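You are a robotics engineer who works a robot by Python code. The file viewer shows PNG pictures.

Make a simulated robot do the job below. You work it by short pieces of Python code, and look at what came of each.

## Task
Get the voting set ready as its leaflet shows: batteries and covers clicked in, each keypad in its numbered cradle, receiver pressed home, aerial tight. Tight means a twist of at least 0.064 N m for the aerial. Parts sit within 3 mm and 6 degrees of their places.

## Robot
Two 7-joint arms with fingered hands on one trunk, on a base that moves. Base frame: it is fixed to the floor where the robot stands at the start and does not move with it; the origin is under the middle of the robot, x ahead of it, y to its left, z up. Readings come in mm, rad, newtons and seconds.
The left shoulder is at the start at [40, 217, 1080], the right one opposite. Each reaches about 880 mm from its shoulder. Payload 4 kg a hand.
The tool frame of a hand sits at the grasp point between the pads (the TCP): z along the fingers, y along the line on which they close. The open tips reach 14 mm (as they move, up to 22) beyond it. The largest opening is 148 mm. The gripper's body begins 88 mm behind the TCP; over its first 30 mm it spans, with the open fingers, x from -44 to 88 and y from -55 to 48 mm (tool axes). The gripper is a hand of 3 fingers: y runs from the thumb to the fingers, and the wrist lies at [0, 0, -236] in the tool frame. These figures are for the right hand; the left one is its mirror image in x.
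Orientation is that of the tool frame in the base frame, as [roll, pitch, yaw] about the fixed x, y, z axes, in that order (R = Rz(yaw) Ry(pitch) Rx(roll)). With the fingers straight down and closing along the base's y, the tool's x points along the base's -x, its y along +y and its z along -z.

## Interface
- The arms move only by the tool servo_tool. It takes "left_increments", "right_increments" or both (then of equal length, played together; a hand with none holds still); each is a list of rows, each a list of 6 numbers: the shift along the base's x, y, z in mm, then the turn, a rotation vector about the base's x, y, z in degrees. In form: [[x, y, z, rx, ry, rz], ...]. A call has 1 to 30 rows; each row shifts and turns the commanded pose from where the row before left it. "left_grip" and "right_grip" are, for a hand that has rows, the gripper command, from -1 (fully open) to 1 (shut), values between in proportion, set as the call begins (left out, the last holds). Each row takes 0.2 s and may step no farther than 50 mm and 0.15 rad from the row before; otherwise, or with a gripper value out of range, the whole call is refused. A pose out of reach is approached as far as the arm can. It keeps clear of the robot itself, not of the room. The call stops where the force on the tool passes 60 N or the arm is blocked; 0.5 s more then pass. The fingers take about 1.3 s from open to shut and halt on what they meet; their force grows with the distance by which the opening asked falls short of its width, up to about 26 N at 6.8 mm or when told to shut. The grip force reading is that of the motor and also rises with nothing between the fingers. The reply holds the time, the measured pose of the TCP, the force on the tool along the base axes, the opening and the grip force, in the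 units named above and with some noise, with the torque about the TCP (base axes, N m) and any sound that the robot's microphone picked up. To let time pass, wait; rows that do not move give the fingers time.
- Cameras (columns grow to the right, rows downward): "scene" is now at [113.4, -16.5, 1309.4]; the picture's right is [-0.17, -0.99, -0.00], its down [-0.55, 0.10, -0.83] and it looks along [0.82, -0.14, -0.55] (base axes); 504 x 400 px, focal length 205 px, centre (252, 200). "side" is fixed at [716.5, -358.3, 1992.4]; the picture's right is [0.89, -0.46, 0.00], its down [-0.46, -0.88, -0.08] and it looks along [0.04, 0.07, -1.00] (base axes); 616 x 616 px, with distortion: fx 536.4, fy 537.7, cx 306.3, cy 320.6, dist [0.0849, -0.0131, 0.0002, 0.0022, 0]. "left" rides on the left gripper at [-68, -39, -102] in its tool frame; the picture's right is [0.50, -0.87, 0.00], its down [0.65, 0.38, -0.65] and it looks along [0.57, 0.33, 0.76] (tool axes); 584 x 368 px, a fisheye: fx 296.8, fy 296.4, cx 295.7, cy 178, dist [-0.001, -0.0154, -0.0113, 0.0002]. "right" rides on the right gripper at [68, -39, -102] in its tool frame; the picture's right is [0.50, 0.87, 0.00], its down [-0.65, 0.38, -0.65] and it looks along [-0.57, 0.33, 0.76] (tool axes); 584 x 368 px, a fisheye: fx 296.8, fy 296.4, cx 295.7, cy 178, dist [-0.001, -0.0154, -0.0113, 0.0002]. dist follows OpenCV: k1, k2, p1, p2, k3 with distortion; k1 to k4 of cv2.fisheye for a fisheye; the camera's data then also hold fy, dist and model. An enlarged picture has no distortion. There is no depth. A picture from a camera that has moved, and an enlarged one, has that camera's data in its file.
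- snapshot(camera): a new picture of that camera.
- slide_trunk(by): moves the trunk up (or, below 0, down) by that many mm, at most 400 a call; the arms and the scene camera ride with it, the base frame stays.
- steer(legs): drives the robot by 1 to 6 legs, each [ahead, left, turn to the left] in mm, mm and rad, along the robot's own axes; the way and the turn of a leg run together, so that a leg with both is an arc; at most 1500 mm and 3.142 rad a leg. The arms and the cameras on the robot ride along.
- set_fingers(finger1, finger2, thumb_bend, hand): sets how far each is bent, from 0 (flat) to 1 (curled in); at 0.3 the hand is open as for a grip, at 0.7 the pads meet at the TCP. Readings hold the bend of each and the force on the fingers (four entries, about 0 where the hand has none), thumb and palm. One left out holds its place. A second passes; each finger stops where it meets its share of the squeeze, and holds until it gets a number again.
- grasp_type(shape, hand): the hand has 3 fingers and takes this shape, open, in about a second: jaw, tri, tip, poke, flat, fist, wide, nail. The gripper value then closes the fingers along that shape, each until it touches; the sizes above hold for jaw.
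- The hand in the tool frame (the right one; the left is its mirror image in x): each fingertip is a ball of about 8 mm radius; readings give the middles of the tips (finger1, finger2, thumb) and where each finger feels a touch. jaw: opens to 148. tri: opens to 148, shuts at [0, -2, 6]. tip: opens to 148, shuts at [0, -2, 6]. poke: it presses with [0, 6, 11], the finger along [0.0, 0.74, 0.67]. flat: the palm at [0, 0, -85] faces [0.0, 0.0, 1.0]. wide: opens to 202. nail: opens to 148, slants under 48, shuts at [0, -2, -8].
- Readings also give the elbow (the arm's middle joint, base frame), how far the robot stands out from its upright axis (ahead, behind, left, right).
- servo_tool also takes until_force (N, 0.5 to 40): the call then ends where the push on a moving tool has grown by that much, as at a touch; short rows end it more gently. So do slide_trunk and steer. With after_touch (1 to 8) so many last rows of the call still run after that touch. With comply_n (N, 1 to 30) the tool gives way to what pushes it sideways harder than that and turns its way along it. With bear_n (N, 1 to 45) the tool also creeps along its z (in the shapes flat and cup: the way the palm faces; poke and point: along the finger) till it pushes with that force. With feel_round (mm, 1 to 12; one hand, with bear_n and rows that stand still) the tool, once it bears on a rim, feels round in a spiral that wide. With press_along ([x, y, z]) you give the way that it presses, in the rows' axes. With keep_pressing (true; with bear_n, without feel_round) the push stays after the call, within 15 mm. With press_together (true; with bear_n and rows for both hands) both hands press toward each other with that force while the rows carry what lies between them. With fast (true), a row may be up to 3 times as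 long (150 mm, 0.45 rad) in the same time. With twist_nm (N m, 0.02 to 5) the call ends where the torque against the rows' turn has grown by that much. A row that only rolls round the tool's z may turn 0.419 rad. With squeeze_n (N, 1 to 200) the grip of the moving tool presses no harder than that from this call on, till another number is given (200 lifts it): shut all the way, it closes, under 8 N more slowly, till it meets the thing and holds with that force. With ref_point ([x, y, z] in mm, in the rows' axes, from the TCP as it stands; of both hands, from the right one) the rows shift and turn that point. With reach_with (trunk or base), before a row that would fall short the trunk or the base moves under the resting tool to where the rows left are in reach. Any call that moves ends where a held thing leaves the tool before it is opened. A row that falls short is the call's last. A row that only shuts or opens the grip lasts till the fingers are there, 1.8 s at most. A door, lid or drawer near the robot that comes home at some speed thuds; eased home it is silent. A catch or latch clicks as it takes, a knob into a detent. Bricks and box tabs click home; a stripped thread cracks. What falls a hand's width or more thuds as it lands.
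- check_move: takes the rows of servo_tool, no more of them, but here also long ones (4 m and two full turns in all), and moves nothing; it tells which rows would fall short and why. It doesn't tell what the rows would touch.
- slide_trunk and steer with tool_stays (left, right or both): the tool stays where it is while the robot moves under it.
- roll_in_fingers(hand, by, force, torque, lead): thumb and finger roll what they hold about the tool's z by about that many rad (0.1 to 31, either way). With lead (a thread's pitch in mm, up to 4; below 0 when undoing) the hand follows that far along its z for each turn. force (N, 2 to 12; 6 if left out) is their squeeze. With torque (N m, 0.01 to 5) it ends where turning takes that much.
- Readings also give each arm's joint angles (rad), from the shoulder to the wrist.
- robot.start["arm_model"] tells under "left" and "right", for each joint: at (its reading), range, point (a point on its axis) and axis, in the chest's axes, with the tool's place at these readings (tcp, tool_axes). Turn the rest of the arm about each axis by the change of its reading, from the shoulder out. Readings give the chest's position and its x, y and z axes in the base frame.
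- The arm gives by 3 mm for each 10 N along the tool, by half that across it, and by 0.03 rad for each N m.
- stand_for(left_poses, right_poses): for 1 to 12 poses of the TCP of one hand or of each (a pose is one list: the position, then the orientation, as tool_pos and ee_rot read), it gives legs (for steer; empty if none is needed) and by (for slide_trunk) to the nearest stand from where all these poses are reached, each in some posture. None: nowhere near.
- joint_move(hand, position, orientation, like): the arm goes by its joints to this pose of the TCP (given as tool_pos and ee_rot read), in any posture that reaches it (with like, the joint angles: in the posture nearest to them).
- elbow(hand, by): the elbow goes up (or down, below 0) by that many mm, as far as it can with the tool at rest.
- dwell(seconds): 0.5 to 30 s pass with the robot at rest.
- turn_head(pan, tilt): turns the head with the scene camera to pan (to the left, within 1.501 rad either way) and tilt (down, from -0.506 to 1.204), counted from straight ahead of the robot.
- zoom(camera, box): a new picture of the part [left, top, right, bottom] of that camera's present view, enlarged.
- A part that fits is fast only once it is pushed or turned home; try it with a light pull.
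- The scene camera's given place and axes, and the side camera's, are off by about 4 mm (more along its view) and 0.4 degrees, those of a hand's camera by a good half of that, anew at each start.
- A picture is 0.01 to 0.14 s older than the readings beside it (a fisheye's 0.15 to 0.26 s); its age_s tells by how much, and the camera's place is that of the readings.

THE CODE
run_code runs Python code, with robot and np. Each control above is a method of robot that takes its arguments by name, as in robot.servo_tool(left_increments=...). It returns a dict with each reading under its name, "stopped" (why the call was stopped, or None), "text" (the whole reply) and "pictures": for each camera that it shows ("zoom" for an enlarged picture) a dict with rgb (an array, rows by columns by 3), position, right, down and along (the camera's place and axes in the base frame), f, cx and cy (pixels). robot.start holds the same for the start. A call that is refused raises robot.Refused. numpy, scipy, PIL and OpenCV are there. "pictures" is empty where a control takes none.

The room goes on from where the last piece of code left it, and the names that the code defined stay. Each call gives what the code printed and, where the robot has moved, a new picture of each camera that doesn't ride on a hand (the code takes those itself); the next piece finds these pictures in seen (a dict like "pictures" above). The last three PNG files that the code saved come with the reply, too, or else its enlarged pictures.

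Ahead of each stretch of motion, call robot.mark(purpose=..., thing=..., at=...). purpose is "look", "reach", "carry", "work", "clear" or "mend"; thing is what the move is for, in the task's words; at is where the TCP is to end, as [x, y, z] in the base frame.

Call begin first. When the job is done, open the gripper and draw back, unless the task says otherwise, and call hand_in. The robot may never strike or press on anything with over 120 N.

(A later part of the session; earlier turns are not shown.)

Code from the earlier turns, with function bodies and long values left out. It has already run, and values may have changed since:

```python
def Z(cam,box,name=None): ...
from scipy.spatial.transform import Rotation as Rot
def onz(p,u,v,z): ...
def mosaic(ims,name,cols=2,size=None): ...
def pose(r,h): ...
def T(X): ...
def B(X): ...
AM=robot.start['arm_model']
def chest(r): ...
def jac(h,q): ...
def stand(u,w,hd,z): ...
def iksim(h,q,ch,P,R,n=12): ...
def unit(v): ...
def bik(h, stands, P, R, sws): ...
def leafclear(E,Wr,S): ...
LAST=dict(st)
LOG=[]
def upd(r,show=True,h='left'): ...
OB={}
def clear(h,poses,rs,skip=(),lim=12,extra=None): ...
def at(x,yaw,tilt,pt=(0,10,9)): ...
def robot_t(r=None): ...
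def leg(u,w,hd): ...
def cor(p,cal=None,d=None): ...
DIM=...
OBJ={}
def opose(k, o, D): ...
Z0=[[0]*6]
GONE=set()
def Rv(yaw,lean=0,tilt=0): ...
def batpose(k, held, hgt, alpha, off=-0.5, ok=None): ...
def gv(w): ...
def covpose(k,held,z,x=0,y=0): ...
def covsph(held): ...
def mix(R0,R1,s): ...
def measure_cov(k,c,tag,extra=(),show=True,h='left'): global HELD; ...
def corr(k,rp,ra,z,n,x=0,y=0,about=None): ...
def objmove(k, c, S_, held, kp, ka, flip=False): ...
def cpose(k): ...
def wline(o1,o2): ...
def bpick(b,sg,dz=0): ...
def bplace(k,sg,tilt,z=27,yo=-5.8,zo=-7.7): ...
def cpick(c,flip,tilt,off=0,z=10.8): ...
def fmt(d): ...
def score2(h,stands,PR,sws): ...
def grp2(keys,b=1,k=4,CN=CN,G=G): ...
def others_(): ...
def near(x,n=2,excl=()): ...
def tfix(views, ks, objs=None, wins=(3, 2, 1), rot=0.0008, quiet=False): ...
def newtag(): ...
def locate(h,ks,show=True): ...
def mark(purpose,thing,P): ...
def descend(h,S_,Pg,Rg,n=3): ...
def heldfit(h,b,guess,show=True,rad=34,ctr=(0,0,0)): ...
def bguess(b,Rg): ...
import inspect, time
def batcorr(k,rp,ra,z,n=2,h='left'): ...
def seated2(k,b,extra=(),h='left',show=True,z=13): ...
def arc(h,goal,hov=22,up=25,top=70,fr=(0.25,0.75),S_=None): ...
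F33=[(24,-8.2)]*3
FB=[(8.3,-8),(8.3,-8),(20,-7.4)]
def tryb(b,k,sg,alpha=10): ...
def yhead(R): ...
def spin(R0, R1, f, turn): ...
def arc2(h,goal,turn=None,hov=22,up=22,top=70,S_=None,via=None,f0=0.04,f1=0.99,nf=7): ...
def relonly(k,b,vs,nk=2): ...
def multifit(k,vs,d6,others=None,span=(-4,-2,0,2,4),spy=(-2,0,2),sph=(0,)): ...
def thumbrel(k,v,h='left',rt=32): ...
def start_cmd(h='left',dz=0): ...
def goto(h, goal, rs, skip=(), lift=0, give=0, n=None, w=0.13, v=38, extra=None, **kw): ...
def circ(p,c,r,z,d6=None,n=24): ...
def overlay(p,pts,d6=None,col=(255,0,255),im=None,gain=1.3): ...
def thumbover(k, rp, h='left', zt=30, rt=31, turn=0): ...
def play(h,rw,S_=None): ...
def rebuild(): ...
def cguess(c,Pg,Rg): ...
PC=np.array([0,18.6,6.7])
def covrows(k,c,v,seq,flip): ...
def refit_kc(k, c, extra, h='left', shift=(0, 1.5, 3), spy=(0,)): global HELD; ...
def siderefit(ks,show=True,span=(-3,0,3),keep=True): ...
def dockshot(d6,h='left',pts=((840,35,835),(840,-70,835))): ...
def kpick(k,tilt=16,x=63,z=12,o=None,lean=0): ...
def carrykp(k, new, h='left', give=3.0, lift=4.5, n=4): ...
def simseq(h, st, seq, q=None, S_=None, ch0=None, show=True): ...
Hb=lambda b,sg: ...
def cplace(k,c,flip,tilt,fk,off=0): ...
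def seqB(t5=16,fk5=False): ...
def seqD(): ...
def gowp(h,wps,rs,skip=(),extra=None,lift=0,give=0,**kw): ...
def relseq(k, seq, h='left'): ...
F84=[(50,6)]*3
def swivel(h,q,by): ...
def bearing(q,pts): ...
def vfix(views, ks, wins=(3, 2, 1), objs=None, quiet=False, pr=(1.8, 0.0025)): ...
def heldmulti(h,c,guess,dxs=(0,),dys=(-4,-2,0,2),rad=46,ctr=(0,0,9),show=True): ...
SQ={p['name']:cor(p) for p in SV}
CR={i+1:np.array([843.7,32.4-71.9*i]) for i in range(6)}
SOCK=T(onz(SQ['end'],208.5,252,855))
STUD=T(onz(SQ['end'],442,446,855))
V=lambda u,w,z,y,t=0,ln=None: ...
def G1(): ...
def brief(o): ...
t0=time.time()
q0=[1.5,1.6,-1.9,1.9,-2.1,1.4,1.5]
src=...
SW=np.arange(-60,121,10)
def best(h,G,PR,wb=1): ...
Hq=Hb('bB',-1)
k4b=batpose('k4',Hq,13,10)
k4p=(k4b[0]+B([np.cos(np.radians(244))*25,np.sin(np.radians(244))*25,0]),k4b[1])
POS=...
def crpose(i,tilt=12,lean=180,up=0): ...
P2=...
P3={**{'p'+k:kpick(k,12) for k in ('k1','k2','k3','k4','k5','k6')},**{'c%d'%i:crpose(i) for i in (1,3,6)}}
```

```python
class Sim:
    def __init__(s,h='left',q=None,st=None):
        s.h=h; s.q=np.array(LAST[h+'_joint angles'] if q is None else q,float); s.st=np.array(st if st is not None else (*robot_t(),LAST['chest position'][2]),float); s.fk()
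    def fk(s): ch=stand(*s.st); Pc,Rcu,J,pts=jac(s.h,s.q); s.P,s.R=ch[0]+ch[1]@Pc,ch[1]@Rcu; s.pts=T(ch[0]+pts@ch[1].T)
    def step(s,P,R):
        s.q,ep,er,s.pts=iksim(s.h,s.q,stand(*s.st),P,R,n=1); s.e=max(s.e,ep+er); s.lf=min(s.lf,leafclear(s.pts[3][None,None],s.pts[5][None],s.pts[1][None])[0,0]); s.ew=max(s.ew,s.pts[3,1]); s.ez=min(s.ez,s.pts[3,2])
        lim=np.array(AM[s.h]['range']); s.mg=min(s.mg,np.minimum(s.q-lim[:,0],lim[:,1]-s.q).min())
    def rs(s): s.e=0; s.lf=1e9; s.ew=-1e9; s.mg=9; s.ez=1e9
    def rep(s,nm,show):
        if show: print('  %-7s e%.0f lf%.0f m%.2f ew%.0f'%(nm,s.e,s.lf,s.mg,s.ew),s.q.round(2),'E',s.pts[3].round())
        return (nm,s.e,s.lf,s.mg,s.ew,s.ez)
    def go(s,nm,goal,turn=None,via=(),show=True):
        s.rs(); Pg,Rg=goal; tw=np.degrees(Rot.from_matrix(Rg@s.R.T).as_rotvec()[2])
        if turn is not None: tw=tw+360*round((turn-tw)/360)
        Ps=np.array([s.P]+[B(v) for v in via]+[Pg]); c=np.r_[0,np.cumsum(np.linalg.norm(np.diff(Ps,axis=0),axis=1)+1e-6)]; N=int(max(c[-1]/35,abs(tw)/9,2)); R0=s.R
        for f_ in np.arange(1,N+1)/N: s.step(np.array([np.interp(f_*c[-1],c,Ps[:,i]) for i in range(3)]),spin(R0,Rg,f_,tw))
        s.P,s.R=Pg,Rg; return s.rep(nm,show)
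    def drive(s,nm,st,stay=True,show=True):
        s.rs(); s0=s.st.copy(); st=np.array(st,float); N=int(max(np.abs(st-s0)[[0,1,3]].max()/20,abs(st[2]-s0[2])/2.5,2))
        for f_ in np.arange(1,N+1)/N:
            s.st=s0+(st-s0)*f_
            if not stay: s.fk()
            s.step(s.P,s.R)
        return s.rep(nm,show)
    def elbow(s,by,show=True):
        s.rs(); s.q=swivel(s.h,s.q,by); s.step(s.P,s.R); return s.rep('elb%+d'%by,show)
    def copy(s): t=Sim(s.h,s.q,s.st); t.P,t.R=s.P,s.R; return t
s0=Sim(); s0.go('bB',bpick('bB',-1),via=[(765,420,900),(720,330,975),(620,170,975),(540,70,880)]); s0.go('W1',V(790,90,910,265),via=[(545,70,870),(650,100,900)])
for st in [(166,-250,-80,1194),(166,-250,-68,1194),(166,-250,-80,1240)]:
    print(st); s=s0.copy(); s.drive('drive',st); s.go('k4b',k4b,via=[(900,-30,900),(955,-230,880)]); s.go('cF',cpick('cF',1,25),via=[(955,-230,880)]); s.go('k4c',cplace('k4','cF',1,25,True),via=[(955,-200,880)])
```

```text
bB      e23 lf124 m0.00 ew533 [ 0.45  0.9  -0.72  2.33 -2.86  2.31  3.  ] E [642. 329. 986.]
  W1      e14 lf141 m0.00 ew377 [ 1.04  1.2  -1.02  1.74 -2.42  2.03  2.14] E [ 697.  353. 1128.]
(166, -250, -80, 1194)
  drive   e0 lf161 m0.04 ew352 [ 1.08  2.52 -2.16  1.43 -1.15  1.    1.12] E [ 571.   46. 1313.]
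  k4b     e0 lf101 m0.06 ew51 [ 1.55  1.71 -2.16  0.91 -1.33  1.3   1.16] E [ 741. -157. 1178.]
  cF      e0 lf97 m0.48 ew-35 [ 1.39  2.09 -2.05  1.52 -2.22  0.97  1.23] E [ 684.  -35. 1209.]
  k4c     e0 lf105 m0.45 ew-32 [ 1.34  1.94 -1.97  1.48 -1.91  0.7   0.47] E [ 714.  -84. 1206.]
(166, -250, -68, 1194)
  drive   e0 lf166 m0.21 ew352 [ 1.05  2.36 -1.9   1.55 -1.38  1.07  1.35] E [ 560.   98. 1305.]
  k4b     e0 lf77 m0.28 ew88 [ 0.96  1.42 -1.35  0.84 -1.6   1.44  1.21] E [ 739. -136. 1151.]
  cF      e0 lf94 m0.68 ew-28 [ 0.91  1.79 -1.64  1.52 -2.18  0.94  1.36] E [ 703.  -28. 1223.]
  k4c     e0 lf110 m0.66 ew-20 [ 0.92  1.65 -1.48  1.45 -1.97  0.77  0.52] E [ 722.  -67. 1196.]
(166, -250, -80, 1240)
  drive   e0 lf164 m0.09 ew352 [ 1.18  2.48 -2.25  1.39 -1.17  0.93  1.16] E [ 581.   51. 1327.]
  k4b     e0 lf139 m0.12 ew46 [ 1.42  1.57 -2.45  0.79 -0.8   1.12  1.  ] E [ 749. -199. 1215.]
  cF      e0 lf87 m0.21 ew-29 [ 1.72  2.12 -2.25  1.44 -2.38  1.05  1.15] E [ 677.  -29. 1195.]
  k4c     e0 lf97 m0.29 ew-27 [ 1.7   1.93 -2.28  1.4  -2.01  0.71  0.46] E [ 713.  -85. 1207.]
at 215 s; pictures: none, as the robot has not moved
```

```python
s0=Sim(); s0.go('W0',V(690,130,965,262),via=[(765,420,900),(745,330,965)])
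for st in [(166,-250,-80,1240),(166,-240,-72,1240),(166,-240,-72,1194),(166,-230,-65,1194),(166,-230,-65,1230),(166,-280,-68,1220)]:
    print(st); s=s0.copy(); s.drive('drive',st); s.go('bB',bpick('bB',-1),via=[(560,80,900)]); s.go('k4b',k4b,via=[(545,70,870),(650,100,900),(790,90,910),(900,-30,900),(955,-230,880)]); s.go('cF',cpick('cF',1,25),via=[(955,-230,880)]); s.go('k4c',cplace('k4','cF',1,25,True),via=[(955,-200,880)])
```

```text
W0      e0 lf200 m0.32 ew534 [ 1.56  1.4  -1.54  2.2  -2.19  1.94  2.44] E [ 680.  409. 1194.]
(166, -250, -80, 1240)
  drive   e0 lf200 m0.00 ew409 [ 0.83  2.57 -2.48  1.64 -0.5   0.65  0.64] E [ 557.   22. 1421.]
  bB      e86 lf67 m0.00 ew68 [ 1.16  2.57 -2.57  2.08 -2.06  0.48  2.76] E [ 547.   68. 1334.]
  k4b     e72 lf91 m0.00 ew55 [ 0.94  1.57 -1.97  0.79 -0.8   1.11  1.  ] E [ 749. -199. 1215.]
  cF      e0 lf139 m0.50 ew-114 [ 0.88  1.87 -2.07  1.44 -2.01  0.47  1.66] E [ 725. -114. 1282.]
  k4c     e0 lf141 m0.61 ew-102 [ 0.69  1.78 -1.75  1.41 -1.62  0.25  0.69] E [ 738. -151. 1273.]
(166, -240, -72, 1240)
  drive   e0 lf200 m0.00 ew409 [ 0.86  2.57 -2.18  1.78 -1.01  0.7   1.11] E [ 521.   83. 1418.]
  bB      e32 lf118 m0.00 ew134 [ 1.24  2.57 -2.57  2.16 -2.32  0.57  2.88] E [ 497.  134. 1313.]
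  k4b     e15 lf127 m0.00 ew121 [ 1.32  1.39 -2.2   0.75 -0.99  1.17  1.1 ] E [ 747. -176. 1202.]
  cF      e0 lf104 m0.27 ew-20 [ 1.67  1.86 -2.3   1.45 -2.34  1.01  1.3 ] E [ 698.  -20. 1212.]
  k4c     e0 lf107 m0.26 ew-12 [ 1.64  1.67 -2.3   1.38 -1.98  0.66  0.59] E [ 728.  -83. 1219.]
(166, -240, -72, 1194)
  drive   e80 lf173 m0.00 ew409 [ 1.82  2.57 -1.37  1.61 -2.86  2.63  0.51] E [ 509.  131. 1128.]
  bB      e154 lf100 m0.00 ew130 [ 1.06  2.57 -2.57  2.23 -2.33  0.4   3.  ] E [ 502.  117. 1318.]
  k4b     e348 lf60 m0.00 ew132 [ 0.1   1.42 -0.3   0.87 -1.83  1.55  1.2 ] E [ 737. -129. 1133.]
  cF      e0 lf117 m0.60 ew-122 [-0.45  1.97 -1.    1.53 -1.77  0.23  1.87] E [ 734. -161. 1294.]
  k4c     e0 lf147 m0.41 ew-168 [-0.74  2.05 -0.68  1.46 -2.11 -0.12  1.77] E [ 738. -217. 1291.]
(166, -230, -65, 1194)
  drive   e0 lf200 m0.00 ew409 [ 0.76  2.57 -1.9   1.88 -1.15  0.84  1.25] E [ 492.  113. 1397.]
  bB      e0 lf143 m0.00 ew175 [ 1.17  2.56 -2.43  2.34 -2.42  0.69  2.91] E [ 455.  175. 1288.]
  k4b     e76 lf12 m0.00 ew185 [ 2.97  2.06 -2.57  1.34 -2.58  1.92  1.2 ] E [ 676.  -30. 1034.]
  cF      e62 lf14 m0.00 ew19 [ 2.59  2.   -2.54  1.51 -2.86  1.69  0.74] E [ 664.   19. 1065.]
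  k4c     e35 lf14 m0.00 ew15 [ 2.97  2.18 -2.57  1.53 -2.82  1.65 -0.18] E [655. -33. 998.]
(166, -230, -65, 1230)
  drive   e0 lf200 m0.00 ew409 [ 1.01  2.57 -1.91  1.88 -1.48  0.99  1.4 ] E [ 474.  152. 1377.]
  bB      e0 lf143 m0.00 ew186 [ 1.32  2.57 -2.51  2.27 -2.48  0.76  2.88] E [ 448.  186. 1280.]
  k4b     e84 lf2 m0.00 ew184 [ 2.97  2.13 -2.57  1.32 -2.62  1.87  1.18] E [ 664.  -31. 1048.]
  cF      e69 lf2 m0.00 ew20 [ 2.62  2.06 -2.57  1.48 -2.86  1.61  0.74] E [ 653.   20. 1081.]
  k4c     e43 lf4 m0.00 ew15 [ 2.97  2.25 -2.57  1.5  -2.85  1.57 -0.2 ] E [ 640.  -35. 1013.]
(166, -280, -68, 1220)
  drive   e0 lf200 m0.00 ew409 [ 0.88  2.57 -2.09  1.69 -1.06  0.85  1.01] E [ 498.   69. 1394.]
  bB      e9 lf135 m0.00 ew111 [ 1.17  2.57 -2.57  2.12 -2.2   0.45  2.76] E [ 472.  111. 1313.]
  k4b     e0 lf78 m0.01 ew116 [ 1.62  1.37 -2.53  0.79 -0.95  1.18  1.06] E [ 744. -184. 1201.]
  cF      e0 lf1 m0.04 ew-13 [ 2.37  2.12 -2.33  1.46 -2.8   1.54  0.69] E [ 641.  -13. 1082.]
  k4c     e0 lf0 m0.06 ew-13 [ 2.83  2.16 -2.51  1.41 -2.74  1.54 -0.19] E [ 659.  -84. 1033.]
at 215 s; pictures: none, as the robot has not moved
```

```python
def rest(s,st,show=True):
    o=[s.go('W1',V(790,90,910,265),via=[(545,70,870),(650,100,900)],show=show),s.drive('drive',st,show=show),s.go('k4b',k4b,via=[(900,-30,900),(955,-230,880)],show=show),s.go('cF',cpick('cF',1,25),via=[(955,-230,880)],show=show),s.go('k4c',cplace('k4','cF',1,25,True),via=[(955,-200,880)],show=show)]; return o
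def br2(o): return ' | '.join('%s e%.0f lf%.0f m%.2f'%x[:4] for x in o)
u_,w_,hd=robot_t()
for st1 in [(u_,w_,hd,1194),(u_,w_,hd,1280),(u_,w_,hd,1330),(166,40,hd,1194),(166,40,hd,1280),(166,-40,hd,1194),(166,-40,hd,1260),(166,-120,hd,1194),(166,-120,hd,1250),(166,-120,-60,1250),(166,-40,-62,1280)]:
  for eb in (0,):
    s=s0.copy(); o=[s.drive('d1',st1,show=False)]
    o.append(s.go('bB',bpick('bB',-1),via=[(560,80,900)],show=False)); qb=s.q.copy(); o+=rest(s,(166,-250,-75,1220),show=False); print(np.round(st1).tolist(),qb.round(1),br2(o))
```

```text
[166.0, 126.0, -49.0, 1194.0] [ 0.4  0.9 -0.7  2.3 -2.9  2.3  3. ] d1 e0 lf200 m0.32 | bB e23 lf124 m0.00 | W1 e14 lf141 m0.00 | drive e0 lf165 m0.13 | k4b e0 lf118 m0.19 | cF e0 lf119 m0.54 | k4c e0 lf123 m0.62
[166.0, 126.0, -49.0, 1280.0] [ 0.3  0.9 -0.7  2.1 -2.9  2.   3. ] d1 e0 lf200 m0.32 | bB e24 lf119 m0.00 | W1 e19 lf139 m0.00 | drive e0 lf162 m0.05 | k4b e0 lf104 m0.02 | cF e0 lf12 m0.03 | k4c e0 lf6 m0.15
[166.0, 126.0, -49.0, 1330.0] [ 0.2  0.8 -0.8  2.  -2.9  1.8  3. ] d1 e0 lf200 m0.32 | bB e24 lf118 m0.00 | W1 e20 lf136 m0.00 | drive e0 lf159 m0.01 | k4b e7 lf12 m0.00 | cF e0 lf4 m0.00 | k4c e0 lf2 m0.00
[166.0, 40.0, -49.0, 1194.0] [ 0.   1.1 -0.4  2.5 -2.9  2.2  3. ] d1 e0 lf200 m0.25 | bB e29 lf129 m0.00 | W1 e25 lf127 m0.00 | drive e0 lf166 m0.18 | k4b e0 lf117 m0.24 | cF e0 lf130 m0.69 | k4c e0 lf133 m0.64
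[166.0, 40.0, -49.0, 1280.0] [-0.1  1.  -0.5  2.3 -2.9  1.9  3. ] d1 e0 lf200 m0.28 | bB e20 lf128 m0.00 | W1 e14 lf141 m0.00 | drive e0 lf165 m0.12 | k4b e0 lf119 m0.18 | cF e0 lf116 m0.51 | k4c e0 lf121 m0.61
[166.0, -40.0, -49.0, 1194.0] [ 2.1  2.  -2.6  2.5 -2.5  1.6  3. ] d1 e0 lf200 m0.25 | bB e51 lf132 m0.00 | W1 e44 lf131 m0.00 | drive e17 lf122 m0.00 | k4b e7 lf5 m0.00 | cF e0 lf4 m0.00 | k4c e0 lf2 m0.00
[166.0, -40.0, -49.0, 1260.0] [ 1.9  2.  -2.6  2.5 -2.6  1.4  3. ] d1 e0 lf200 m0.26 | bB e82 lf158 m0.00 | W1 e52 lf141 m0.00 | drive e17 lf122 m0.00 | k4b e7 lf5 m0.00 | cF e0 lf4 m0.00 | k4c e0 lf2 m0.00
[166.0, -120.0, -49.0, 1194.0] [ 1.9  2.1 -2.5  2.5 -2.7  1.7  2.9] d1 e0 lf200 m0.25 | bB e31 lf131 m0.00 | W1 e32 lf141 m0.00 | drive e0 lf157 m0.00 | k4b e7 lf12 m0.00 | cF e0 lf4 m0.00 | k4c e0 lf2 m0.00
[166.0, -120.0, -49.0, 1250.0] [ 1.8  2.1 -2.6  2.5 -2.7  1.4  3. ] d1 e0 lf200 m0.25 | bB e32 lf154 m0.00 | W1 e68 lf125 m0.00 | drive e226 lf98 m0.00 | k4b e496 lf2 m0.00 | cF e8 lf151 m0.00 | k4c e66 lf163 m0.00
[166, -120, -60, 1250] [ 1.9  2.6 -2.6  2.5 -2.9  1.6  2.7] d1 e0 lf200 m0.18 | bB e11 lf143 m0.00 | W1 e7 lf141 m0.00 | drive e17 lf122 m0.00 | k4b e7 lf5 m0.00 | cF e0 lf4 m0.00 | k4c e0 lf2 m0.00
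[166, -40, -62, 1280] [ 2.1  2.6 -2.6  2.4 -2.9  1.8  2.6] d1 e0 lf200 m0.21 | bB e44 lf154 m0.00 | W1 e20 lf141 m0.00 | drive e17 lf122 m0.00 | k4b e7 lf5 m0.00 | cF e0 lf4 m0.00 | k4c e0 lf2 m0.00
at 215 s; pictures: none, as the robot has not moved
```

```python
def postures(h,st,PR,sws=np.arange(-90,151,15),lim=0.12):
    out=[]
    for br in (0,1):
        q,mg,E,Wr,S=bik2(h,[st],*PR,sws,br); lf=leafclear(E,Wr,S)
        for j,sw in enumerate(sws):
            for wb in (0,1):
                if mg[0,j,wb]>lim and lf[0,j]>70 and E[0,j,2]>985: out.append((br,int(sw),wb,round(float(mg[0,j,wb]),2),q[0,j,wb],E[0,j],lf[0,j]))
    return out
for st in [(u_,w_,hd,1194),(166,0,-48.7,1194),(166,-60,-48.7,1220),(166,-100,-40,1220)]:
    print(st)
    for p_ in postures('left',st,bpick('bB',-1)): print('  ',p_[:4],p_[4].round(2),p_[5].round())
```

```text
(np.float64(166.3528201340811), np.float64(125.61221769174388), np.float64(-48.631104580604344), 1194)
   (0, -90, 0, 0.3) [ 1.    0.99 -1.51  2.41  1.64 -1.85  1.69] [ 697.  289. 1075.]
   (0, -90, 1, 0.19) [ 1.    0.99 -1.51  2.41 -2.67  1.85 -2.62] [ 697.  289. 1075.]
   (0, -75, 0, 0.3) [ 1.37  0.95 -1.97  2.41  1.51 -1.55  1.69] [ 715.  258. 1136.]
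   (0, -75, 1, 0.3) [ 1.37  0.95 -1.97  2.41 -2.53  1.55 -2.36] [ 715.  258. 1136.]
   (0, -60, 0, 0.22) [ 1.64  0.84 -2.35  2.41  1.38 -1.26  1.73] [ 719.  215. 1194.]
   (0, -60, 1, 0.22) [ 1.64  0.84 -2.35  2.41 -2.46  1.26 -2.11] [ 719.  215. 1194.]
(166, 0, -48.7, 1194)
(166, -60, -48.7, 1220)
(166, -100, -40, 1220)
at 215 s; pictures: none, as the robot has not moved
```

```python
t0=time.time()
s0=Sim(); s0.go('W0',V(700,120,965,262),via=[(765,420,900),(745,330,965)],show=False)
for w1 in (-200,-260,-320):
    for hd1 in (-55,-45,-35):
        for z in (1194,1240):
            s=s0.copy(); o=[s.drive('d1',(166,w1,hd1,z),show=False),s.go('bB',bpick('bB',-1),via=[(560,80,900)],show=False)]; qb=s.q.copy(); Eb=s.pts[3].round()
            if o[1][1]<1: o+=rest(s,(166,-270,-76,z),show=False)
            print((w1,hd1,z),qb.round(1),Eb,br2(o))
print(time.time()-t0)
```

```text
(-200, -55, 1194) [ 1.6  2.6 -2.3  2.5 -2.6  1.4  2.6] [ 378.  260. 1158.] d1 e0 lf193 m0.19 | bB e0 lf143 m0.00 | W1 e0 lf141 m0.00 | drive e18 lf112 m0.00 | k4b e1 lf1 m0.00 | cF e0 lf4 m0.00 | k4c e0 lf1 m0.00
(-200, -55, 1240) [ 1.7  2.5 -2.4  2.4 -2.7  1.4  2.6] [ 386.  255. 1176.] d1 e0 lf193 m0.21 | bB e0 lf143 m0.03 | W1 e0 lf141 m0.03 | drive e0 lf149 m0.00 | k4b e1 lf10 m0.00 | cF e0 lf6 m0.00 | k4c e0 lf0 m0.00
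(-200, -45, 1194) [ 1.8  2.3 -2.3  2.5 -2.6  1.7  2.5] [ 385.  284. 1114.] d1 e0 lf193 m0.30 | bB e1 lf143 m0.00 | W1 e4 lf141 m0.00 | drive e0 lf152 m0.00 | k4b e0 lf0 m0.01 | cF e0 lf4 m0.00 | k4c e0 lf1 m0.00
(-200, -45, 1240) [ 1.8  2.2 -2.5  2.4 -2.7  1.4  2.7] [ 412.  280. 1163.] d1 e0 lf193 m0.30 | bB e0 lf143 m0.04 | W1 e0 lf141 m0.06 | drive e0 lf159 m0.05 | k4b e0 lf107 m0.01 | cF e0 lf33 m0.01 | k4c e0 lf43 m0.19
(-200, -35, 1194) [ 1.7  1.9 -2.4  2.5 -2.6  1.4  2.9] [ 448.  299. 1159.] d1 e0 lf193 m0.33 | bB e0 lf143 m0.02 | W1 e0 lf141 m0.01 | drive e0 lf154 m0.01 | k4b e0 lf15 m0.02 | cF e0 lf6 m0.20 | k4c e0 lf12 m0.22
(-200, -35, 1240) [ 1.7  1.8 -2.6  2.4 -2.6  1.2  3. ] [ 473.  289. 1204.] d1 e0 lf193 m0.33 | bB e6 lf145 m0.00
(-260, -55, 1194) [ 1.4  2.6 -2.3  2.3 -2.3  1.1  2.5] [ 376.  200. 1227.] d1 e0 lf193 m0.13 | bB e0 lf143 m0.00 | W1 e0 lf141 m0.00 | drive e18 lf112 m0.00 | k4b e1 lf1 m0.00 | cF e0 lf4 m0.00 | k4c e0 lf1 m0.00
(-260, -55, 1240) [ 1.5  2.6 -2.4  2.2 -2.5  1.1  2.5] [ 376.  201. 1225.] d1 e0 lf193 m0.15 | bB e0 lf143 m0.01 | W1 e0 lf141 m0.00 | drive e22 lf111 m0.00 | k4b e1 lf10 m0.00 | cF e0 lf6 m0.00 | k4c e0 lf0 m0.00
(-260, -45, 1194) [ 1.8  2.5 -2.2  2.4 -2.5  1.6  2.3] [ 327.  227. 1121.] d1 e0 lf193 m0.30 | bB e0 lf143 m0.07 | W1 e0 lf141 m0.08 | drive e0 lf149 m0.00 | k4b e0 lf1 m0.01 | cF e0 lf3 m0.03 | k4c e0 lf1 m0.03
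(-260, -45, 1240) [ 1.8  2.4 -2.4  2.3 -2.6  1.4  2.4] [ 345.  226. 1161.] d1 e0 lf193 m0.30 | bB e0 lf143 m0.13 | W1 e0 lf141 m0.14 | drive e0 lf156 m0.02 | k4b e0 lf29 m0.00 | cF e0 lf46 m0.01 | k4c e0 lf56 m0.18
(-260, -35, 1194) [ 1.8  2.1 -2.3  2.4 -2.5  1.5  2.5] [ 362.  257. 1138.] d1 e0 lf193 m0.32 | bB e0 lf143 m0.13 | W1 e0 lf141 m0.11 | drive e0 lf152 m0.01 | k4b e0 lf2 m0.01 | cF e0 lf2 m0.08 | k4c e0 lf1 m0.08
(-260, -35, 1240) [ 1.7  2.  -2.5  2.3 -2.5  1.3  2.7] [ 402.  252. 1197.] d1 e0 lf193 m0.32 | bB e0 lf143 m0.10 | W1 e0 lf141 m0.18 | drive e0 lf155 m0.02 | k4b e0 lf29 m0.00 | cF e0 lf35 m0.01 | k4c e0 lf45 m0.18
(-320, -55, 1194) [ 1.3  2.6 -2.3  2.2 -2.1  0.8  2.4] [ 380.  135. 1265.] d1 e0 lf193 m0.11 | bB e0 lf143 m0.00 | W1 e0 lf125 m0.00 | drive e18 lf112 m0.00 | k4b e1 lf1 m0.00 | cF e0 lf4 m0.00 | k4c e0 lf1 m0.00
(-320, -55, 1240) [ 1.4  2.6 -2.4  2.1 -2.2  0.9  2.4] [ 373.  141. 1257.] d1 e0 lf193 m0.13 | bB e0 lf143 m0.00 | W1 e0 lf124 m0.00 | drive e22 lf111 m0.00 | k4b e1 lf10 m0.00 | cF e0 lf6 m0.00 | k4c e0 lf0 m0.00
(-320, -45, 1194) [ 1.7  2.5 -2.1  2.2 -2.4  1.5  2.1] [ 303.  170. 1149.] d1 e0 lf193 m0.29 | bB e0 lf143 m0.02 | W1 e0 lf140 m0.02 | drive e18 lf112 m0.00 | k4b e1 lf1 m0.00 | cF e0 lf4 m0.00 | k4c e0 lf1 m0.00
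(-320, -45, 1240) [ 1.7  2.5 -2.3  2.1 -2.4  1.3  2.2] [ 317.  168. 1178.] d1 e0 lf193 m0.29 | bB e0 lf143 m0.06 | W1 e0 lf141 m0.06 | drive e0 lf150 m0.01 | k4b e1 lf25 m0.01 | cF e0 lf7 m0.02 | k4c e0 lf1 m0.02
(-320, -35, 1194) [ 1.8  2.3 -2.2  2.2 -2.4  1.6  2.2] [ 309.  198. 1129.] d1 e0 lf193 m0.32 | bB e0 lf143 m0.27 | W1 e0 lf141 m0.25 | drive e0 lf150 m0.01 | k4b e0 lf2 m0.01 | cF e0 lf3 m0.09 | k4c e0 lf0 m0.10
(-320, -35, 1240) [ 1.8  2.2 -2.4  2.2 -2.4  1.3  2.3] [ 335.  199. 1179.] d1 e0 lf193 m0.32 | bB e0 lf143 m0.20 | W1 e0 lf141 m0.32 | drive e0 lf157 m0.03 | k4b e0 lf28 m0.00 | cF e0 lf19 m0.12 | k4c e0 lf15 m0.17
34.32578802108765
at 215 s; pictures: none, as the robot has not moved
```

```python
print([ (round(L['time']),L['stands out']) for L in LOG[:3]], robot.start['stands out'])
zb=Z('side',[0,150,200,450]); zb['cam']='side'; qb=cor(zb); u_,w_,hd=robot_t()
im=overlay(zb,np.vstack([circ(None,(u_,w_),276,z,n=120) for z in (60,250)]),gain=2.2); im=overlay(zb,np.array([B([460,w,z]) for w in range(-560,600,15) for z in (799.7,)]),col=(0,255,255),im=im)
sc=robot.snapshot(camera='scene')['pictures']['scene']; sc['cam']='scene'; qc=cor(sc)
for nm,(a_,b_) in {'table leg':(390,288),'far leg':(397,217),'corner':(293,186),'socket wall':(350,203),'shelf foot':(262,352)}.items(): print(nm,T(onz(qc,a_,b_,0)).round())
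print('table corner',T(onz(qc,419,151,740)).round(),T(onz(qc,410,230,740)).round()); print('right hand',T(LAST['right_tool_pos']).round(),T(LAST['right_elbow']).round())
mosaic([im,sc],'a.png')
```

```text
[(2, [579.0, 276.0, 397.0, 507.0]), (5, [689.0, 276.0, 276.0, 508.0]), (7, [688.0, 276.0, 276.0, 508.0])] [579.0, 276.0, 397.0, 507.0]
table leg [ -182. -1301.     0.]
far leg [ -208. -2333.     0.]
corner [ 1041. -2379.     0.]
socket wall [  288. -2351.     0.]
shelf foot [ 444. -429.    0.]
table corner [ -135. -2353.   740.] [  -39. -1015.   740.]
right hand [ 137. -367. 1242.] [-103. -219. 1494.]
at 215 s; pictures: a.png
```

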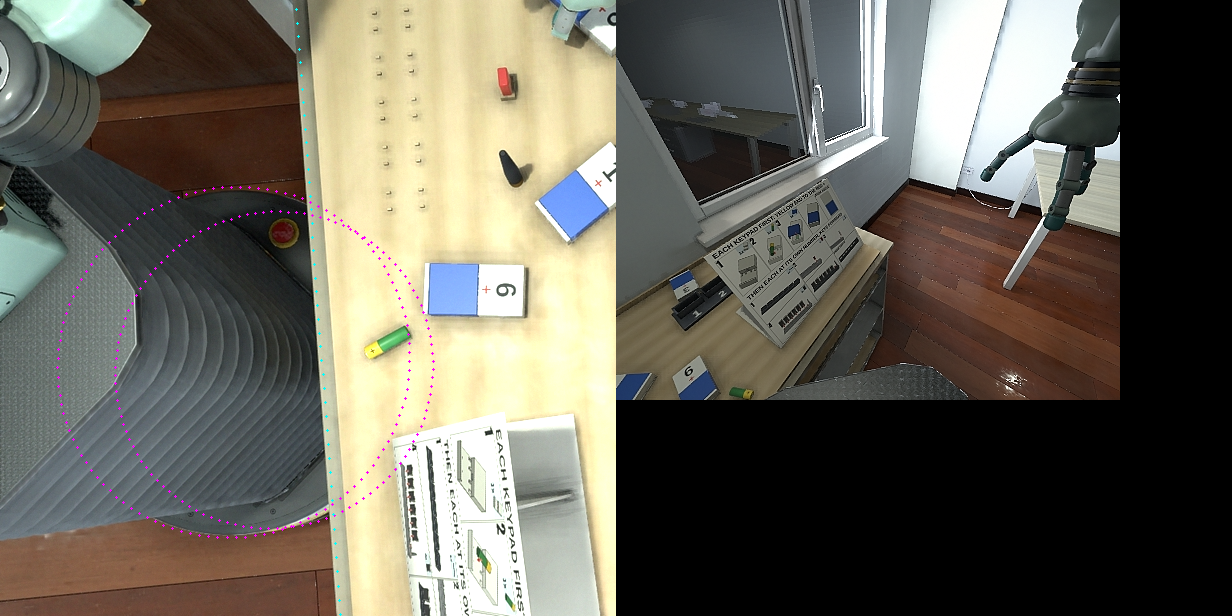

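```python
zc=Z('scene',[140,235,305,400]); zc['cam']='scene'
im=overlay(zc,np.array([B([460,w,z]) for w in range(-560,200,12) for z in (799.7,)]),col=(0,255,255),gain=2.0)
im=overlay(zc,np.array([B([u_,-545,z]) for z in range(0,800,15) for u_ in (460,)]),col=(255,0,255),im=im)
im=overlay(zc,np.array([B([460,w,0]) for w in range(-560,200,12)]),col=(255,255,0),im=im)
mosaic([im],'a.png',cols=1)
```

```text
at 215 s; pictures: a.png
```

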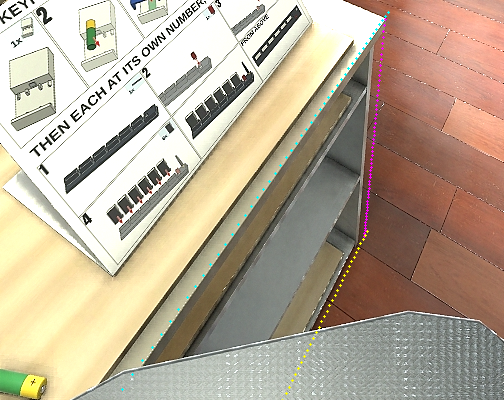

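```python
S1=(161,-300,-37); u_,w_,hd=robot_t(); P0,R0=pose(LAST,'left')
wps=[(P0+[0,0,45],R0),V(765,415,972,293.7-(S1[2]-hd))]
rw=gowp('left',wps,F84,skip=('table','k5'),lift=20); print(np.round(rw,1),leg(*S1))
s=Sim(); s.go('up',wps[-1]); s.drive('ride',(*S1,1194),stay=False); print(T(s.P),yhead(s.R)); s.go('bB',bpick('bB',-1),via=[(560,80,900)])
```

```text
8 rows; clear {}
  chk: every row is in reach
  sim: q end [ 1.53  2.   -1.5   1.82 -2.18  1.94  1.81] max err 0.0 elbow end [ 528.  562. 1201.] w range 520.0 562.0 zmin 1187.0 leaf 425
[[ 0.   0.  20.   0.   0.   0. ]
 [ 0.   0.  16.3  0.   0.   0. ]
 [-0.1 -0.2 23.3 -2.  -0.2 -3.2]
 [-0.5 -1.1 23.6 -3.4 -0.4 -5.4]
 [-0.9 -1.9 20.6 -3.4 -0.4 -5.4]
 [-1.3 -2.7 16.  -3.4 -0.4 -5.4]
 [-1.1 -2.4  7.7 -2.4 -0.2 -3.8]
 [-0.6 -1.3  2.6 -1.2 -0.1 -1.9]] [285.827268818625, -316.386857497294, 0.20300107057534]
  up      e0 lf435 m0.56 ew564 [ 1.51  2.   -1.5   1.82 -2.17  1.93  1.83] E [ 529.  564. 1203.]
  ride    e0 lf185 m0.56 ew547 [ 1.51  2.   -1.5   1.82 -2.17  1.93  1.83] E [ 428.  203. 1203.]
[689.01 104.14 972.3 ] 293.70014896683665
  bB      e0 lf143 m0.23 ew218 [ 1.76  2.3  -2.2   2.27 -2.45  1.54  2.25] E [ 322.  214. 1134.]
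at 215 s; pictures: scene, side
```

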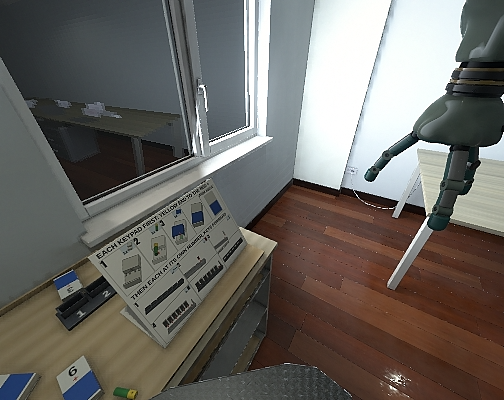

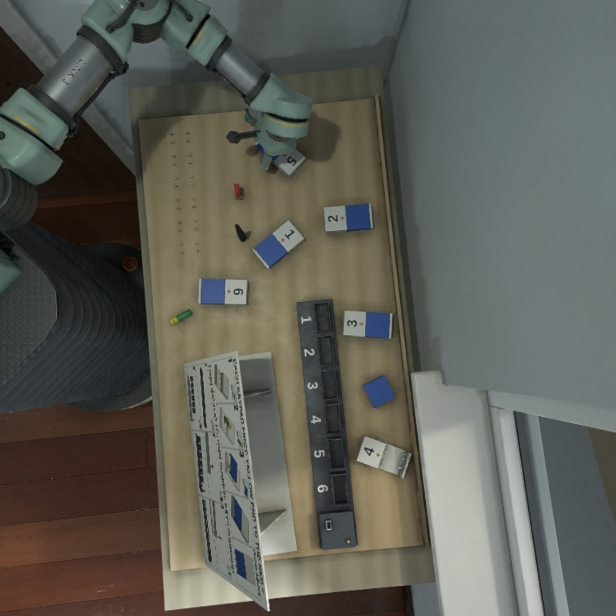

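```python
wps=[(P0+[0,0,45],R0),V(775,402,972,293.7-(S1[2]-hd))]
rw=gowp('left',wps,F84,skip=('table','k5'),lift=20)
mark('clear','keypad 5',wps[-1][0])
r=upd(robot.servo_tool(left_increments=Z0,left_grip=gv(84)))
if max(LAST['left_finger forces'])<0.6:
    r=upd(robot.servo_tool(left_increments=rw))
    mark('reach','battery for keypad 4',bpick('bB',-1,1.5)[0])
    r=upd(robot.steer(legs=[leg(*S1)])); print(robot_t())
```

```text
8 rows; clear {}
  chk: every row is in reach
  sim: q end [ 1.53  1.96 -1.5   1.8  -2.19  1.95  1.83] max err 0.0 elbow end [ 541.  554. 1200.] w range 520.0 554.0 zmin 1187.0 leaf 425
t 216.2 stop None | left tcp [765.76 427.36 841.1 ] y-heading 307.1 tilt 15.8 F [ 1.71 -0.5   0.2 ] w 83.5 gf 0.0
   q [1.527, 1.787, -1.957, 1.621, -2.15, 1.696, 2.405] elb [ 591.  516. 1185.] bend [0.48, 0.48, 0.47] ff [0.0, 0.1, 0.1, 0.0, 0.0, 0.0] tips [[-41.5, 24.5, 5.1], [41.4, 24.2, 5.4], [-0.4, -50.8, 5.2]]
   extra {'left_mean force': [0.15, -0.02, 0.31], 'right_mean force': [-0.05, -0.24, -0.08], "left joints allow a turn about the tool's z of": [5.411, -1.047]}
t 218.3 stop None | left tcp [776.92 404.69 971.3 ] y-heading 281.9 tilt 0.2 F [-0.19 -0.07 -1.1 ] w 84.5 gf 0.1
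   q [1.557, 1.976, -1.529, 1.796, -2.197, 1.948, 1.817] elb [ 538.  556. 1198.] bend [0.47, 0.48, 0.47] ff [0.0, 0.0, 0.0, 0.1, 0.0, 0.1] tips [[-43.3, 25.7, 6.6], [43.3, 24.0, 6.2], [-0.4, -50.8, 5.2]]
   extra {"left joints allow a turn about the tool's z of": [4.887, -1.571]}
t 221.4 stop None | left tcp [701.03 100.42 970.4 ] y-heading 293.8 tilt 0.1 F [-0.37 -0.69  0.2 ] w 84.5 gf 0.1
   q [1.557, 1.974, -1.527, 1.796, -2.196, 1.948, 1.817] elb [ 437.  199. 1201.] bend [0.47, 0.48, 0.47] ff [0.1, 0.0, 0.0, 0.1, 0.0, 0.0] tips [[-43.3, 25.7, 6.6], [43.3, 24.0, 6.2], [-0.4, -50.8, 5.2]]
(np.float64(156.55189800208345), np.float64(-297.4749623614486), np.float64(-36.7708782213963))
at 221 s; pictures: scene, side
```

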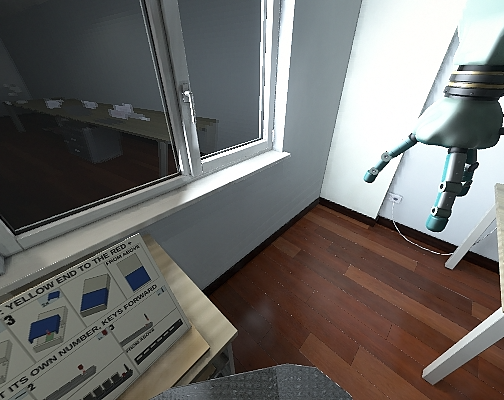

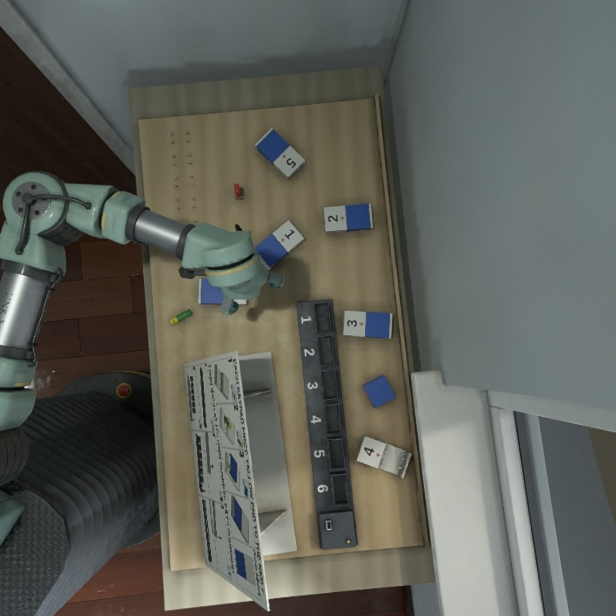

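```python
Pg,Rg=bpick('bB',-1,1.8); print(clear('left',[(Pg,Rg)],F33,skip=('table','bB')))
rw=gowp('left',[V(640,88,940,293.7),(Pg+B([8,2,60]),Rg),(Pg+[0,0,22],Rg)],F33,skip=('table',)); print(np.round(rw,1))
r=upd(robot.servo_tool(left_increments=rw+Z0,left_grip=gv(33)))
S_=locate('left',['bB','k6']); print('tool',T(S_[0]),'goal',T(Pg),yhead(S_[1]),yhead(Rg))
```

```text
{}
8 rows; clear {}
  chk: every row is in reach
  sim: q end [ 1.74  2.3  -2.11  2.31 -2.42  1.62  2.22] max err 0.0 elbow end [ 318.  216. 1142.] w range 204.0 218.0 zmin 1142.0 leaf 152
[[-16.    3.3  -7.1  -0.    0.   -0. ]
 [-26.8   5.1 -13.2  -0.    0.   -0. ]
 [-31.    4.6 -16.9  -0.    0.   -0.1]
 [-31.6   3.6 -16.    0.    0.   -0.1]
 [-30.3   3.1 -18.3   0.    0.   -0.1]
 [-22.5   2.4 -26.9   0.    0.   -0.1]
 [ -6.2   0.8 -24.1   0.    0.    0. ]
 [ -1.3   0.2 -12.4   0.    0.    0. ]]
t 223.6 stop None | left tcp [538.45  60.61 836.5 ] y-heading 293.6 tilt 0.2 F [ 0.37 -0.93  0.5 ] w 34.2 gf 0.1
   q [1.737, 2.314, -2.103, 2.313, -2.424, 1.618, 2.211] elb [ 314.  215. 1144.] bend [0.66, 0.66, 0.55] ff [0.1, 0.1, 0.0, 0.1, 0.0, 0.1] tips [[-20.5, 11.9, -6.8], [20.5, 11.2, -7.9], [0.9, -25.5, -7.9]]
   extra {"left joints allow a turn about the tool's z of": [6.283, -1.222]}
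tfix [ 0.17 -0.07  0.49] [ 0.01 -0.01  0.01] [('bB', 50, 0.13), ('k6', 39, 0.05)]
tool [538.3   61.58 836.12] goal [538.64  60.02 813.57] 293.5696060413759 293.49061382805394
at 224 s; pictures: scene, side, a.png
```

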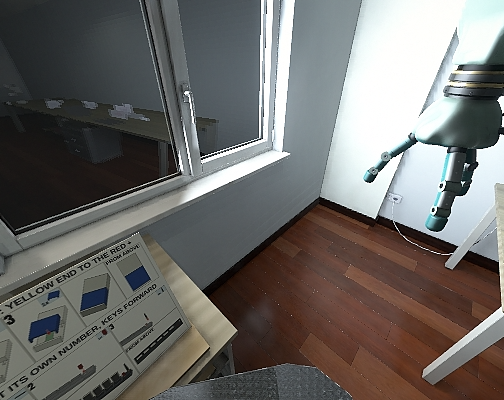

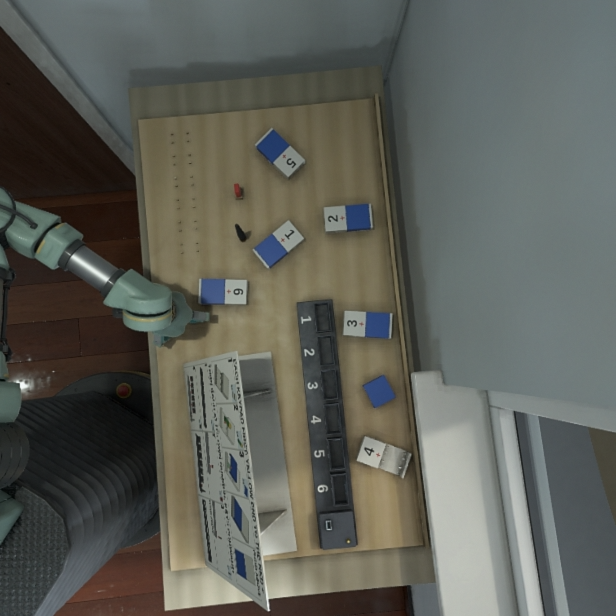

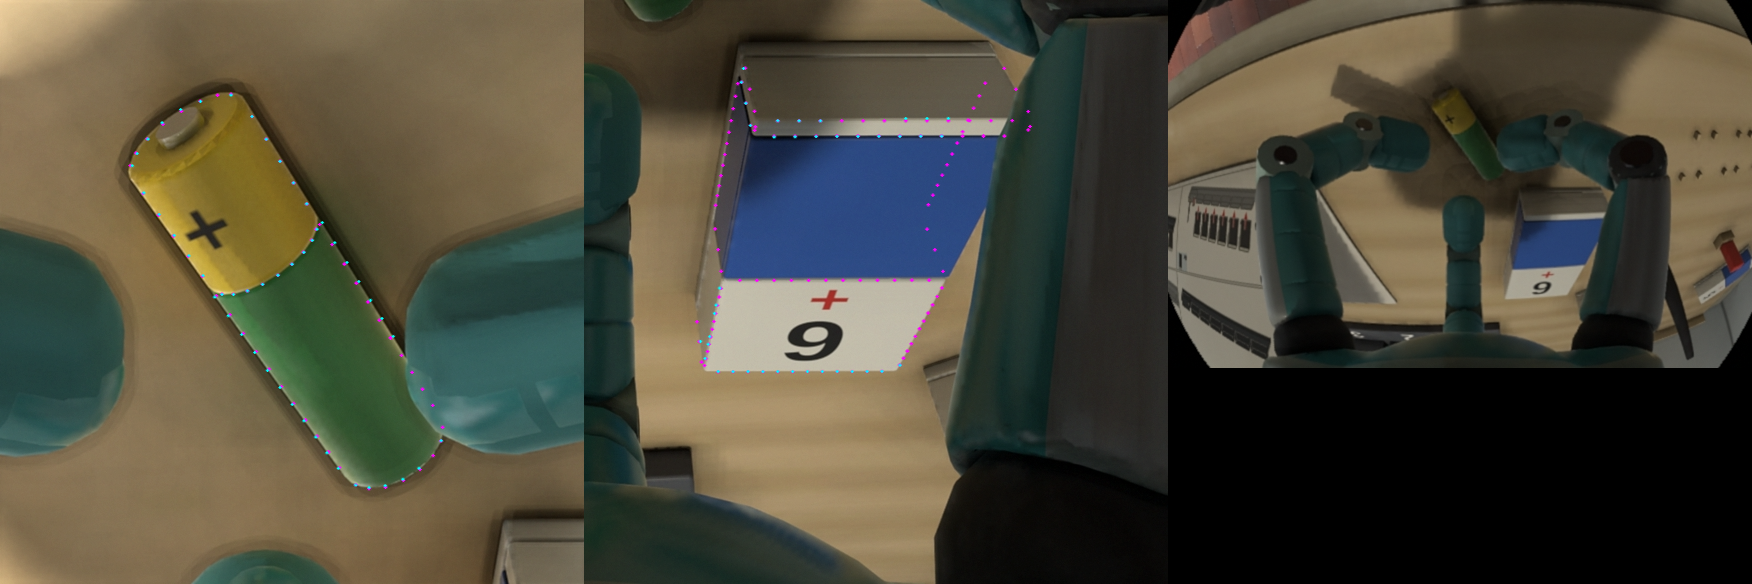

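```python
siderefit(['k4','cF'],show=False,span=(0,)); print(OB['sill'],OB['rail'])
ab=np.radians(OBJ['bB'][2]); bd=np.array([np.cos(ab),np.sin(ab),0])
for off in (0,3,5):
    Pq=Pg+B(bd*off); Po,Ro=opose('bB',OBJ['bB'],DIM); Hq=(Rg.T@(Po-Pq)+[0,-1,0],Rg.T@Ro)
    for al in (10,15):
        Pp,Rp=batpose('k4',Hq,13,al); y_=unit(np.r_[Rp[:2,1],0])
        print(off,al,Hq[0].round(1),'hold',clear('left',[(Pp+[0,0,z],Rp) for z in (0,10,25,40)],FB,skip=('k4','table')),'open',clear('left',[(Pp+[0,0,z],Rp) for z in (0,6,12)],F33,skip=('k4','table')),'press',clear('left',[(Pp+y_*24+[0,0,z],Rp) for z in (0,12,30)],F33,skip=('k4','table')))
```

```text
k4 [ 962.78 -282.12  154.06] moved [ 0.02  0.02 -0.07] 86
cF [ 950.44 -136.98   21.81] moved [ 0.04 -0.12  0.04] 37
(array([1112., -704.,  864.]), array([100., 600.,  13.]), array([[1., 0., 0.],
       [0., 1., 0.],
       [0., 0., 1.]])) (array([1008.  ,   30.  ,  821.13]), array([  4.5 , 480.  ,   9.37]), array([[1., 0., 0.],
       [0., 1., 0.],
       [0., 0., 1.]]))
0 10 [-0.  -6.8 -5.1] hold {'sill': (8.2, 0, 16)} open {'sill': (2.9, 0, 16)} press {'sill': (13.0, 0, 16)}
0 15 [-0.  -6.8 -5.1] hold {'sill': (6.7, 0, 16)} open {'sill': (2.3, 0, 16)} press {'sill': (11.9, 0, 16)}
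3 10 [ 3.  -6.8 -5.1] hold {'sill': (10.9, 0, 16)} open {'sill': (5.4, 0, 16)} press {'sill': (15.6, 0, 16)}
3 15 [ 3.  -6.8 -5.1] hold {'sill': (9.4, 0, 16)} open {'sill': (4.6, 0, 16)} press {'sill': (14.4, 0, 16)}
5 10 [ 5.  -6.8 -5.1] hold {'sill': (12.7, 0, 16)} open {'sill': (7.2, 0, 16)} press {'sill': (17.4, 0, 16)}
5 15 [ 5.  -6.8 -5.1] hold {'sill': (11.2, 0, 16)} open {'sill': (6.3, 0, 16)} press {'sill': (16.2, 0, 16)}
at 224 s; pictures: 886_zoom.png, 887_zoom.png
```

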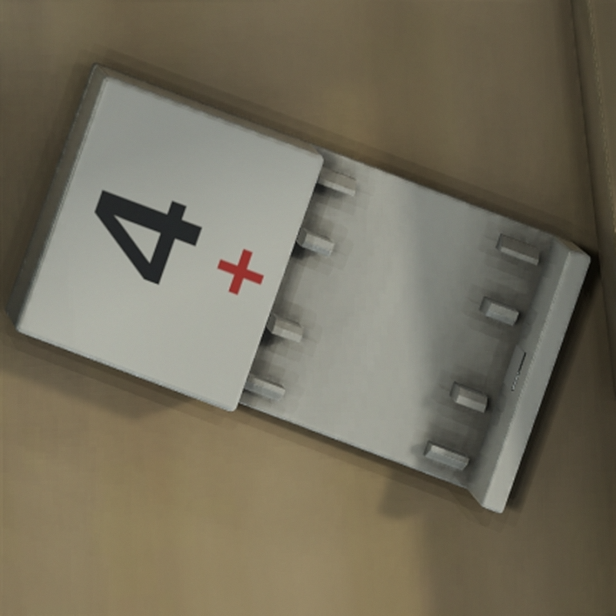

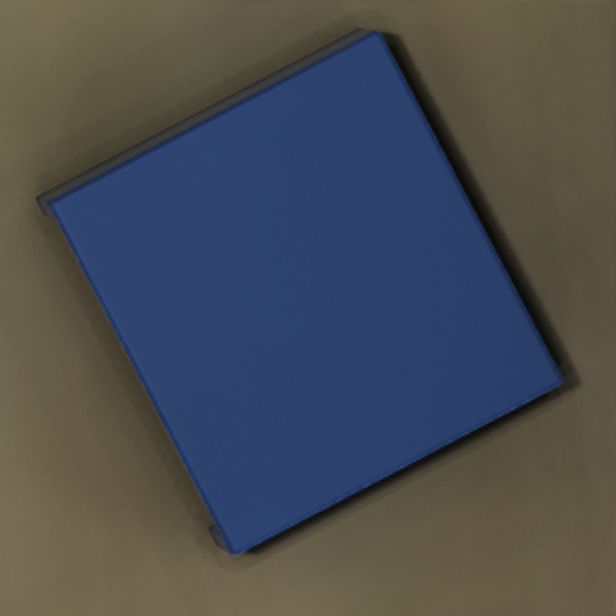

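```python
Pq=Pg+B(bd*4)
r=upd(robot.servo_tool(left_increments=descend('left',S_,Pq,Rg,n=3)+Z0))
r=upd(robot.servo_tool(left_increments=Z0,left_grip=1,squeeze_n=5))
G_=bguess('bB',Rg); HELD=heldfit('left','bB',(np.array([4,-6.8,-6]),G_[1])); GONE.add('bB'); rebuild()
k4b=batpose('k4',HELD,13,10); z0=LAST['chest position'][2]
for W1 in [(790,90,910),(830,20,920)]:
  for eb in (0,100,170):
    for st in [(163,-265,-80,z0)]:
        s=Sim(); o=[s.go('W1',V(*W1,265),via=[(545,66,870),(650,100,900),(760,95,910)],show=False)]
        if eb: o.append(s.elbow(eb,show=False))
        E1=s.pts[3].round(); o.append(s.drive('drive',st,show=False)); o.append(s.go('k4b',k4b,via=[(900,-30,900),(950,-230,880)],show=False)); qk=s.q.round(1)
        o+=[s.go('cF',cpick('cF',1,25),via=[(955,-230,880)],show=False),s.go('k4c',cplace('k4','cF',1,25,True),via=[(955,-200,880)],show=False)]; print(W1,eb,E1,qk,br2(o))
```

```text
t 224.7 stop None | left tcp [533.09  58.13 816.1 ] y-heading 293.4 tilt 0.4 F [ 0.13 -0.06 -0.9 ] w 34.2 gf 0.0
   q [1.775, 2.314, -2.196, 2.29, -2.457, 1.567, 2.234] elb [ 316.  211. 1133.] bend [0.66, 0.66, 0.55] ff [0.0, 0.1, 0.0, 0.0, 0.0, 0.1] tips [[-20.5, 11.9, -6.8], [20.5, 11.2, -7.9], [0.9, -25.5, -7.9]]
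   extra {"left joints allow a turn about the tool's z of": [6.283, -1.222]}
t 226.2 stop None | left tcp [533.    58.09 816.4 ] y-heading 293.3 tilt 0.3 F [ 1.23 -1.45  2.  ] w 10.7 gf 1.9
   q [1.773, 2.314, -2.194, 2.292, -2.457, 1.567, 2.232] elb [ 316.  211. 1133.] bend [0.74, 0.74, 0.56] ff [2.2, 2.2, 0.1, 0.0, 2.3, 0.0] tips [[-7.5, 4.9, -8.1], [6.7, 4.8, -6.7], [-0.3, -20.9, -7.1]]
   extra {'left_mean force': [0.15, -0.02, 0.38], 'left_touch': [[-6.3, -0.1, -5.6], [4.9, 0.4, -5.9], [-0.4, -15.6, -4.7]], 'right_mean force': [-0.13, 0.27, -0.12], "left joints allow a turn about the tool's z of": [6.283, -1.222]}
held [ 4.63 -7.53 -3.9 ] [-1.  0.  0.] n 28 change [ 0.3  0.9 -2.1  0.2  0.2 -0. ]
(790, 90, 910) 0 [ 523.  158. 1191.] [ 2.5  2.  -2.3  0.9 -2.4  1.9  1. ] W1 e0 lf142 m0.21 | drive e0 lf151 m0.00 | k4b e0 lf18 m0.00 | cF e0 lf6 m0.19 | k4c e0 lf7 m0.22
(790, 90, 910) 100 [ 553.  119. 1291.] [ 0.7  1.7 -1.6  0.9 -0.9  1.2  1. ] W1 e0 lf142 m0.21 | elb+100 e0 lf167 m0.68 | drive e0 lf159 m0.15 | k4b e0 lf126 m0.21 | cF e0 lf138 m0.63 | k4c e0 lf141 m0.54
(790, 90, 910) 170 [ 556.  114. 1296.] [ 0.6  1.7 -1.6  0.9 -0.9  1.2  1. ] W1 e0 lf142 m0.21 | elb+170 e0 lf167 m0.66 | drive e0 lf159 m0.16 | k4b e0 lf127 m0.21 | cF e0 lf139 m0.63 | k4c e0 lf142 m0.54
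(830, 20, 920) 0 [ 571.  118. 1194.] [ 2.6  2.  -2.3  0.9 -2.4  1.9  1. ] W1 e0 lf134 m0.21 | drive e0 lf119 m0.01 | k4b e0 lf14 m0.09 | cF e0 lf5 m0.18 | k4c e0 lf6 m0.20
(830, 20, 920) 100 [ 573.  115. 1211.] [ 2.8  2.1 -2.2  0.9 -2.9  2.1  0.8] W1 e0 lf134 m0.21 | elb+100 e0 lf138 m0.00 | drive e0 lf71 m0.00 | k4b e0 lf1 m0.00 | cF e0 lf1 m0.00 | k4c e0 lf1 m0.00
(830, 20, 920) 170 [ 573.  115. 1211.] [ 2.8  2.1 -2.2  0.9 -2.9  2.1  0.8] W1 e0 lf134 m0.21 | elb+170 e0 lf138 m0.00 | drive e0 lf71 m0.00 | k4b e0 lf1 m0.00 | cF e0 lf1 m0.00 | k4c e0 lf1 m0.00
at 226 s; pictures: scene, side, a.png
```

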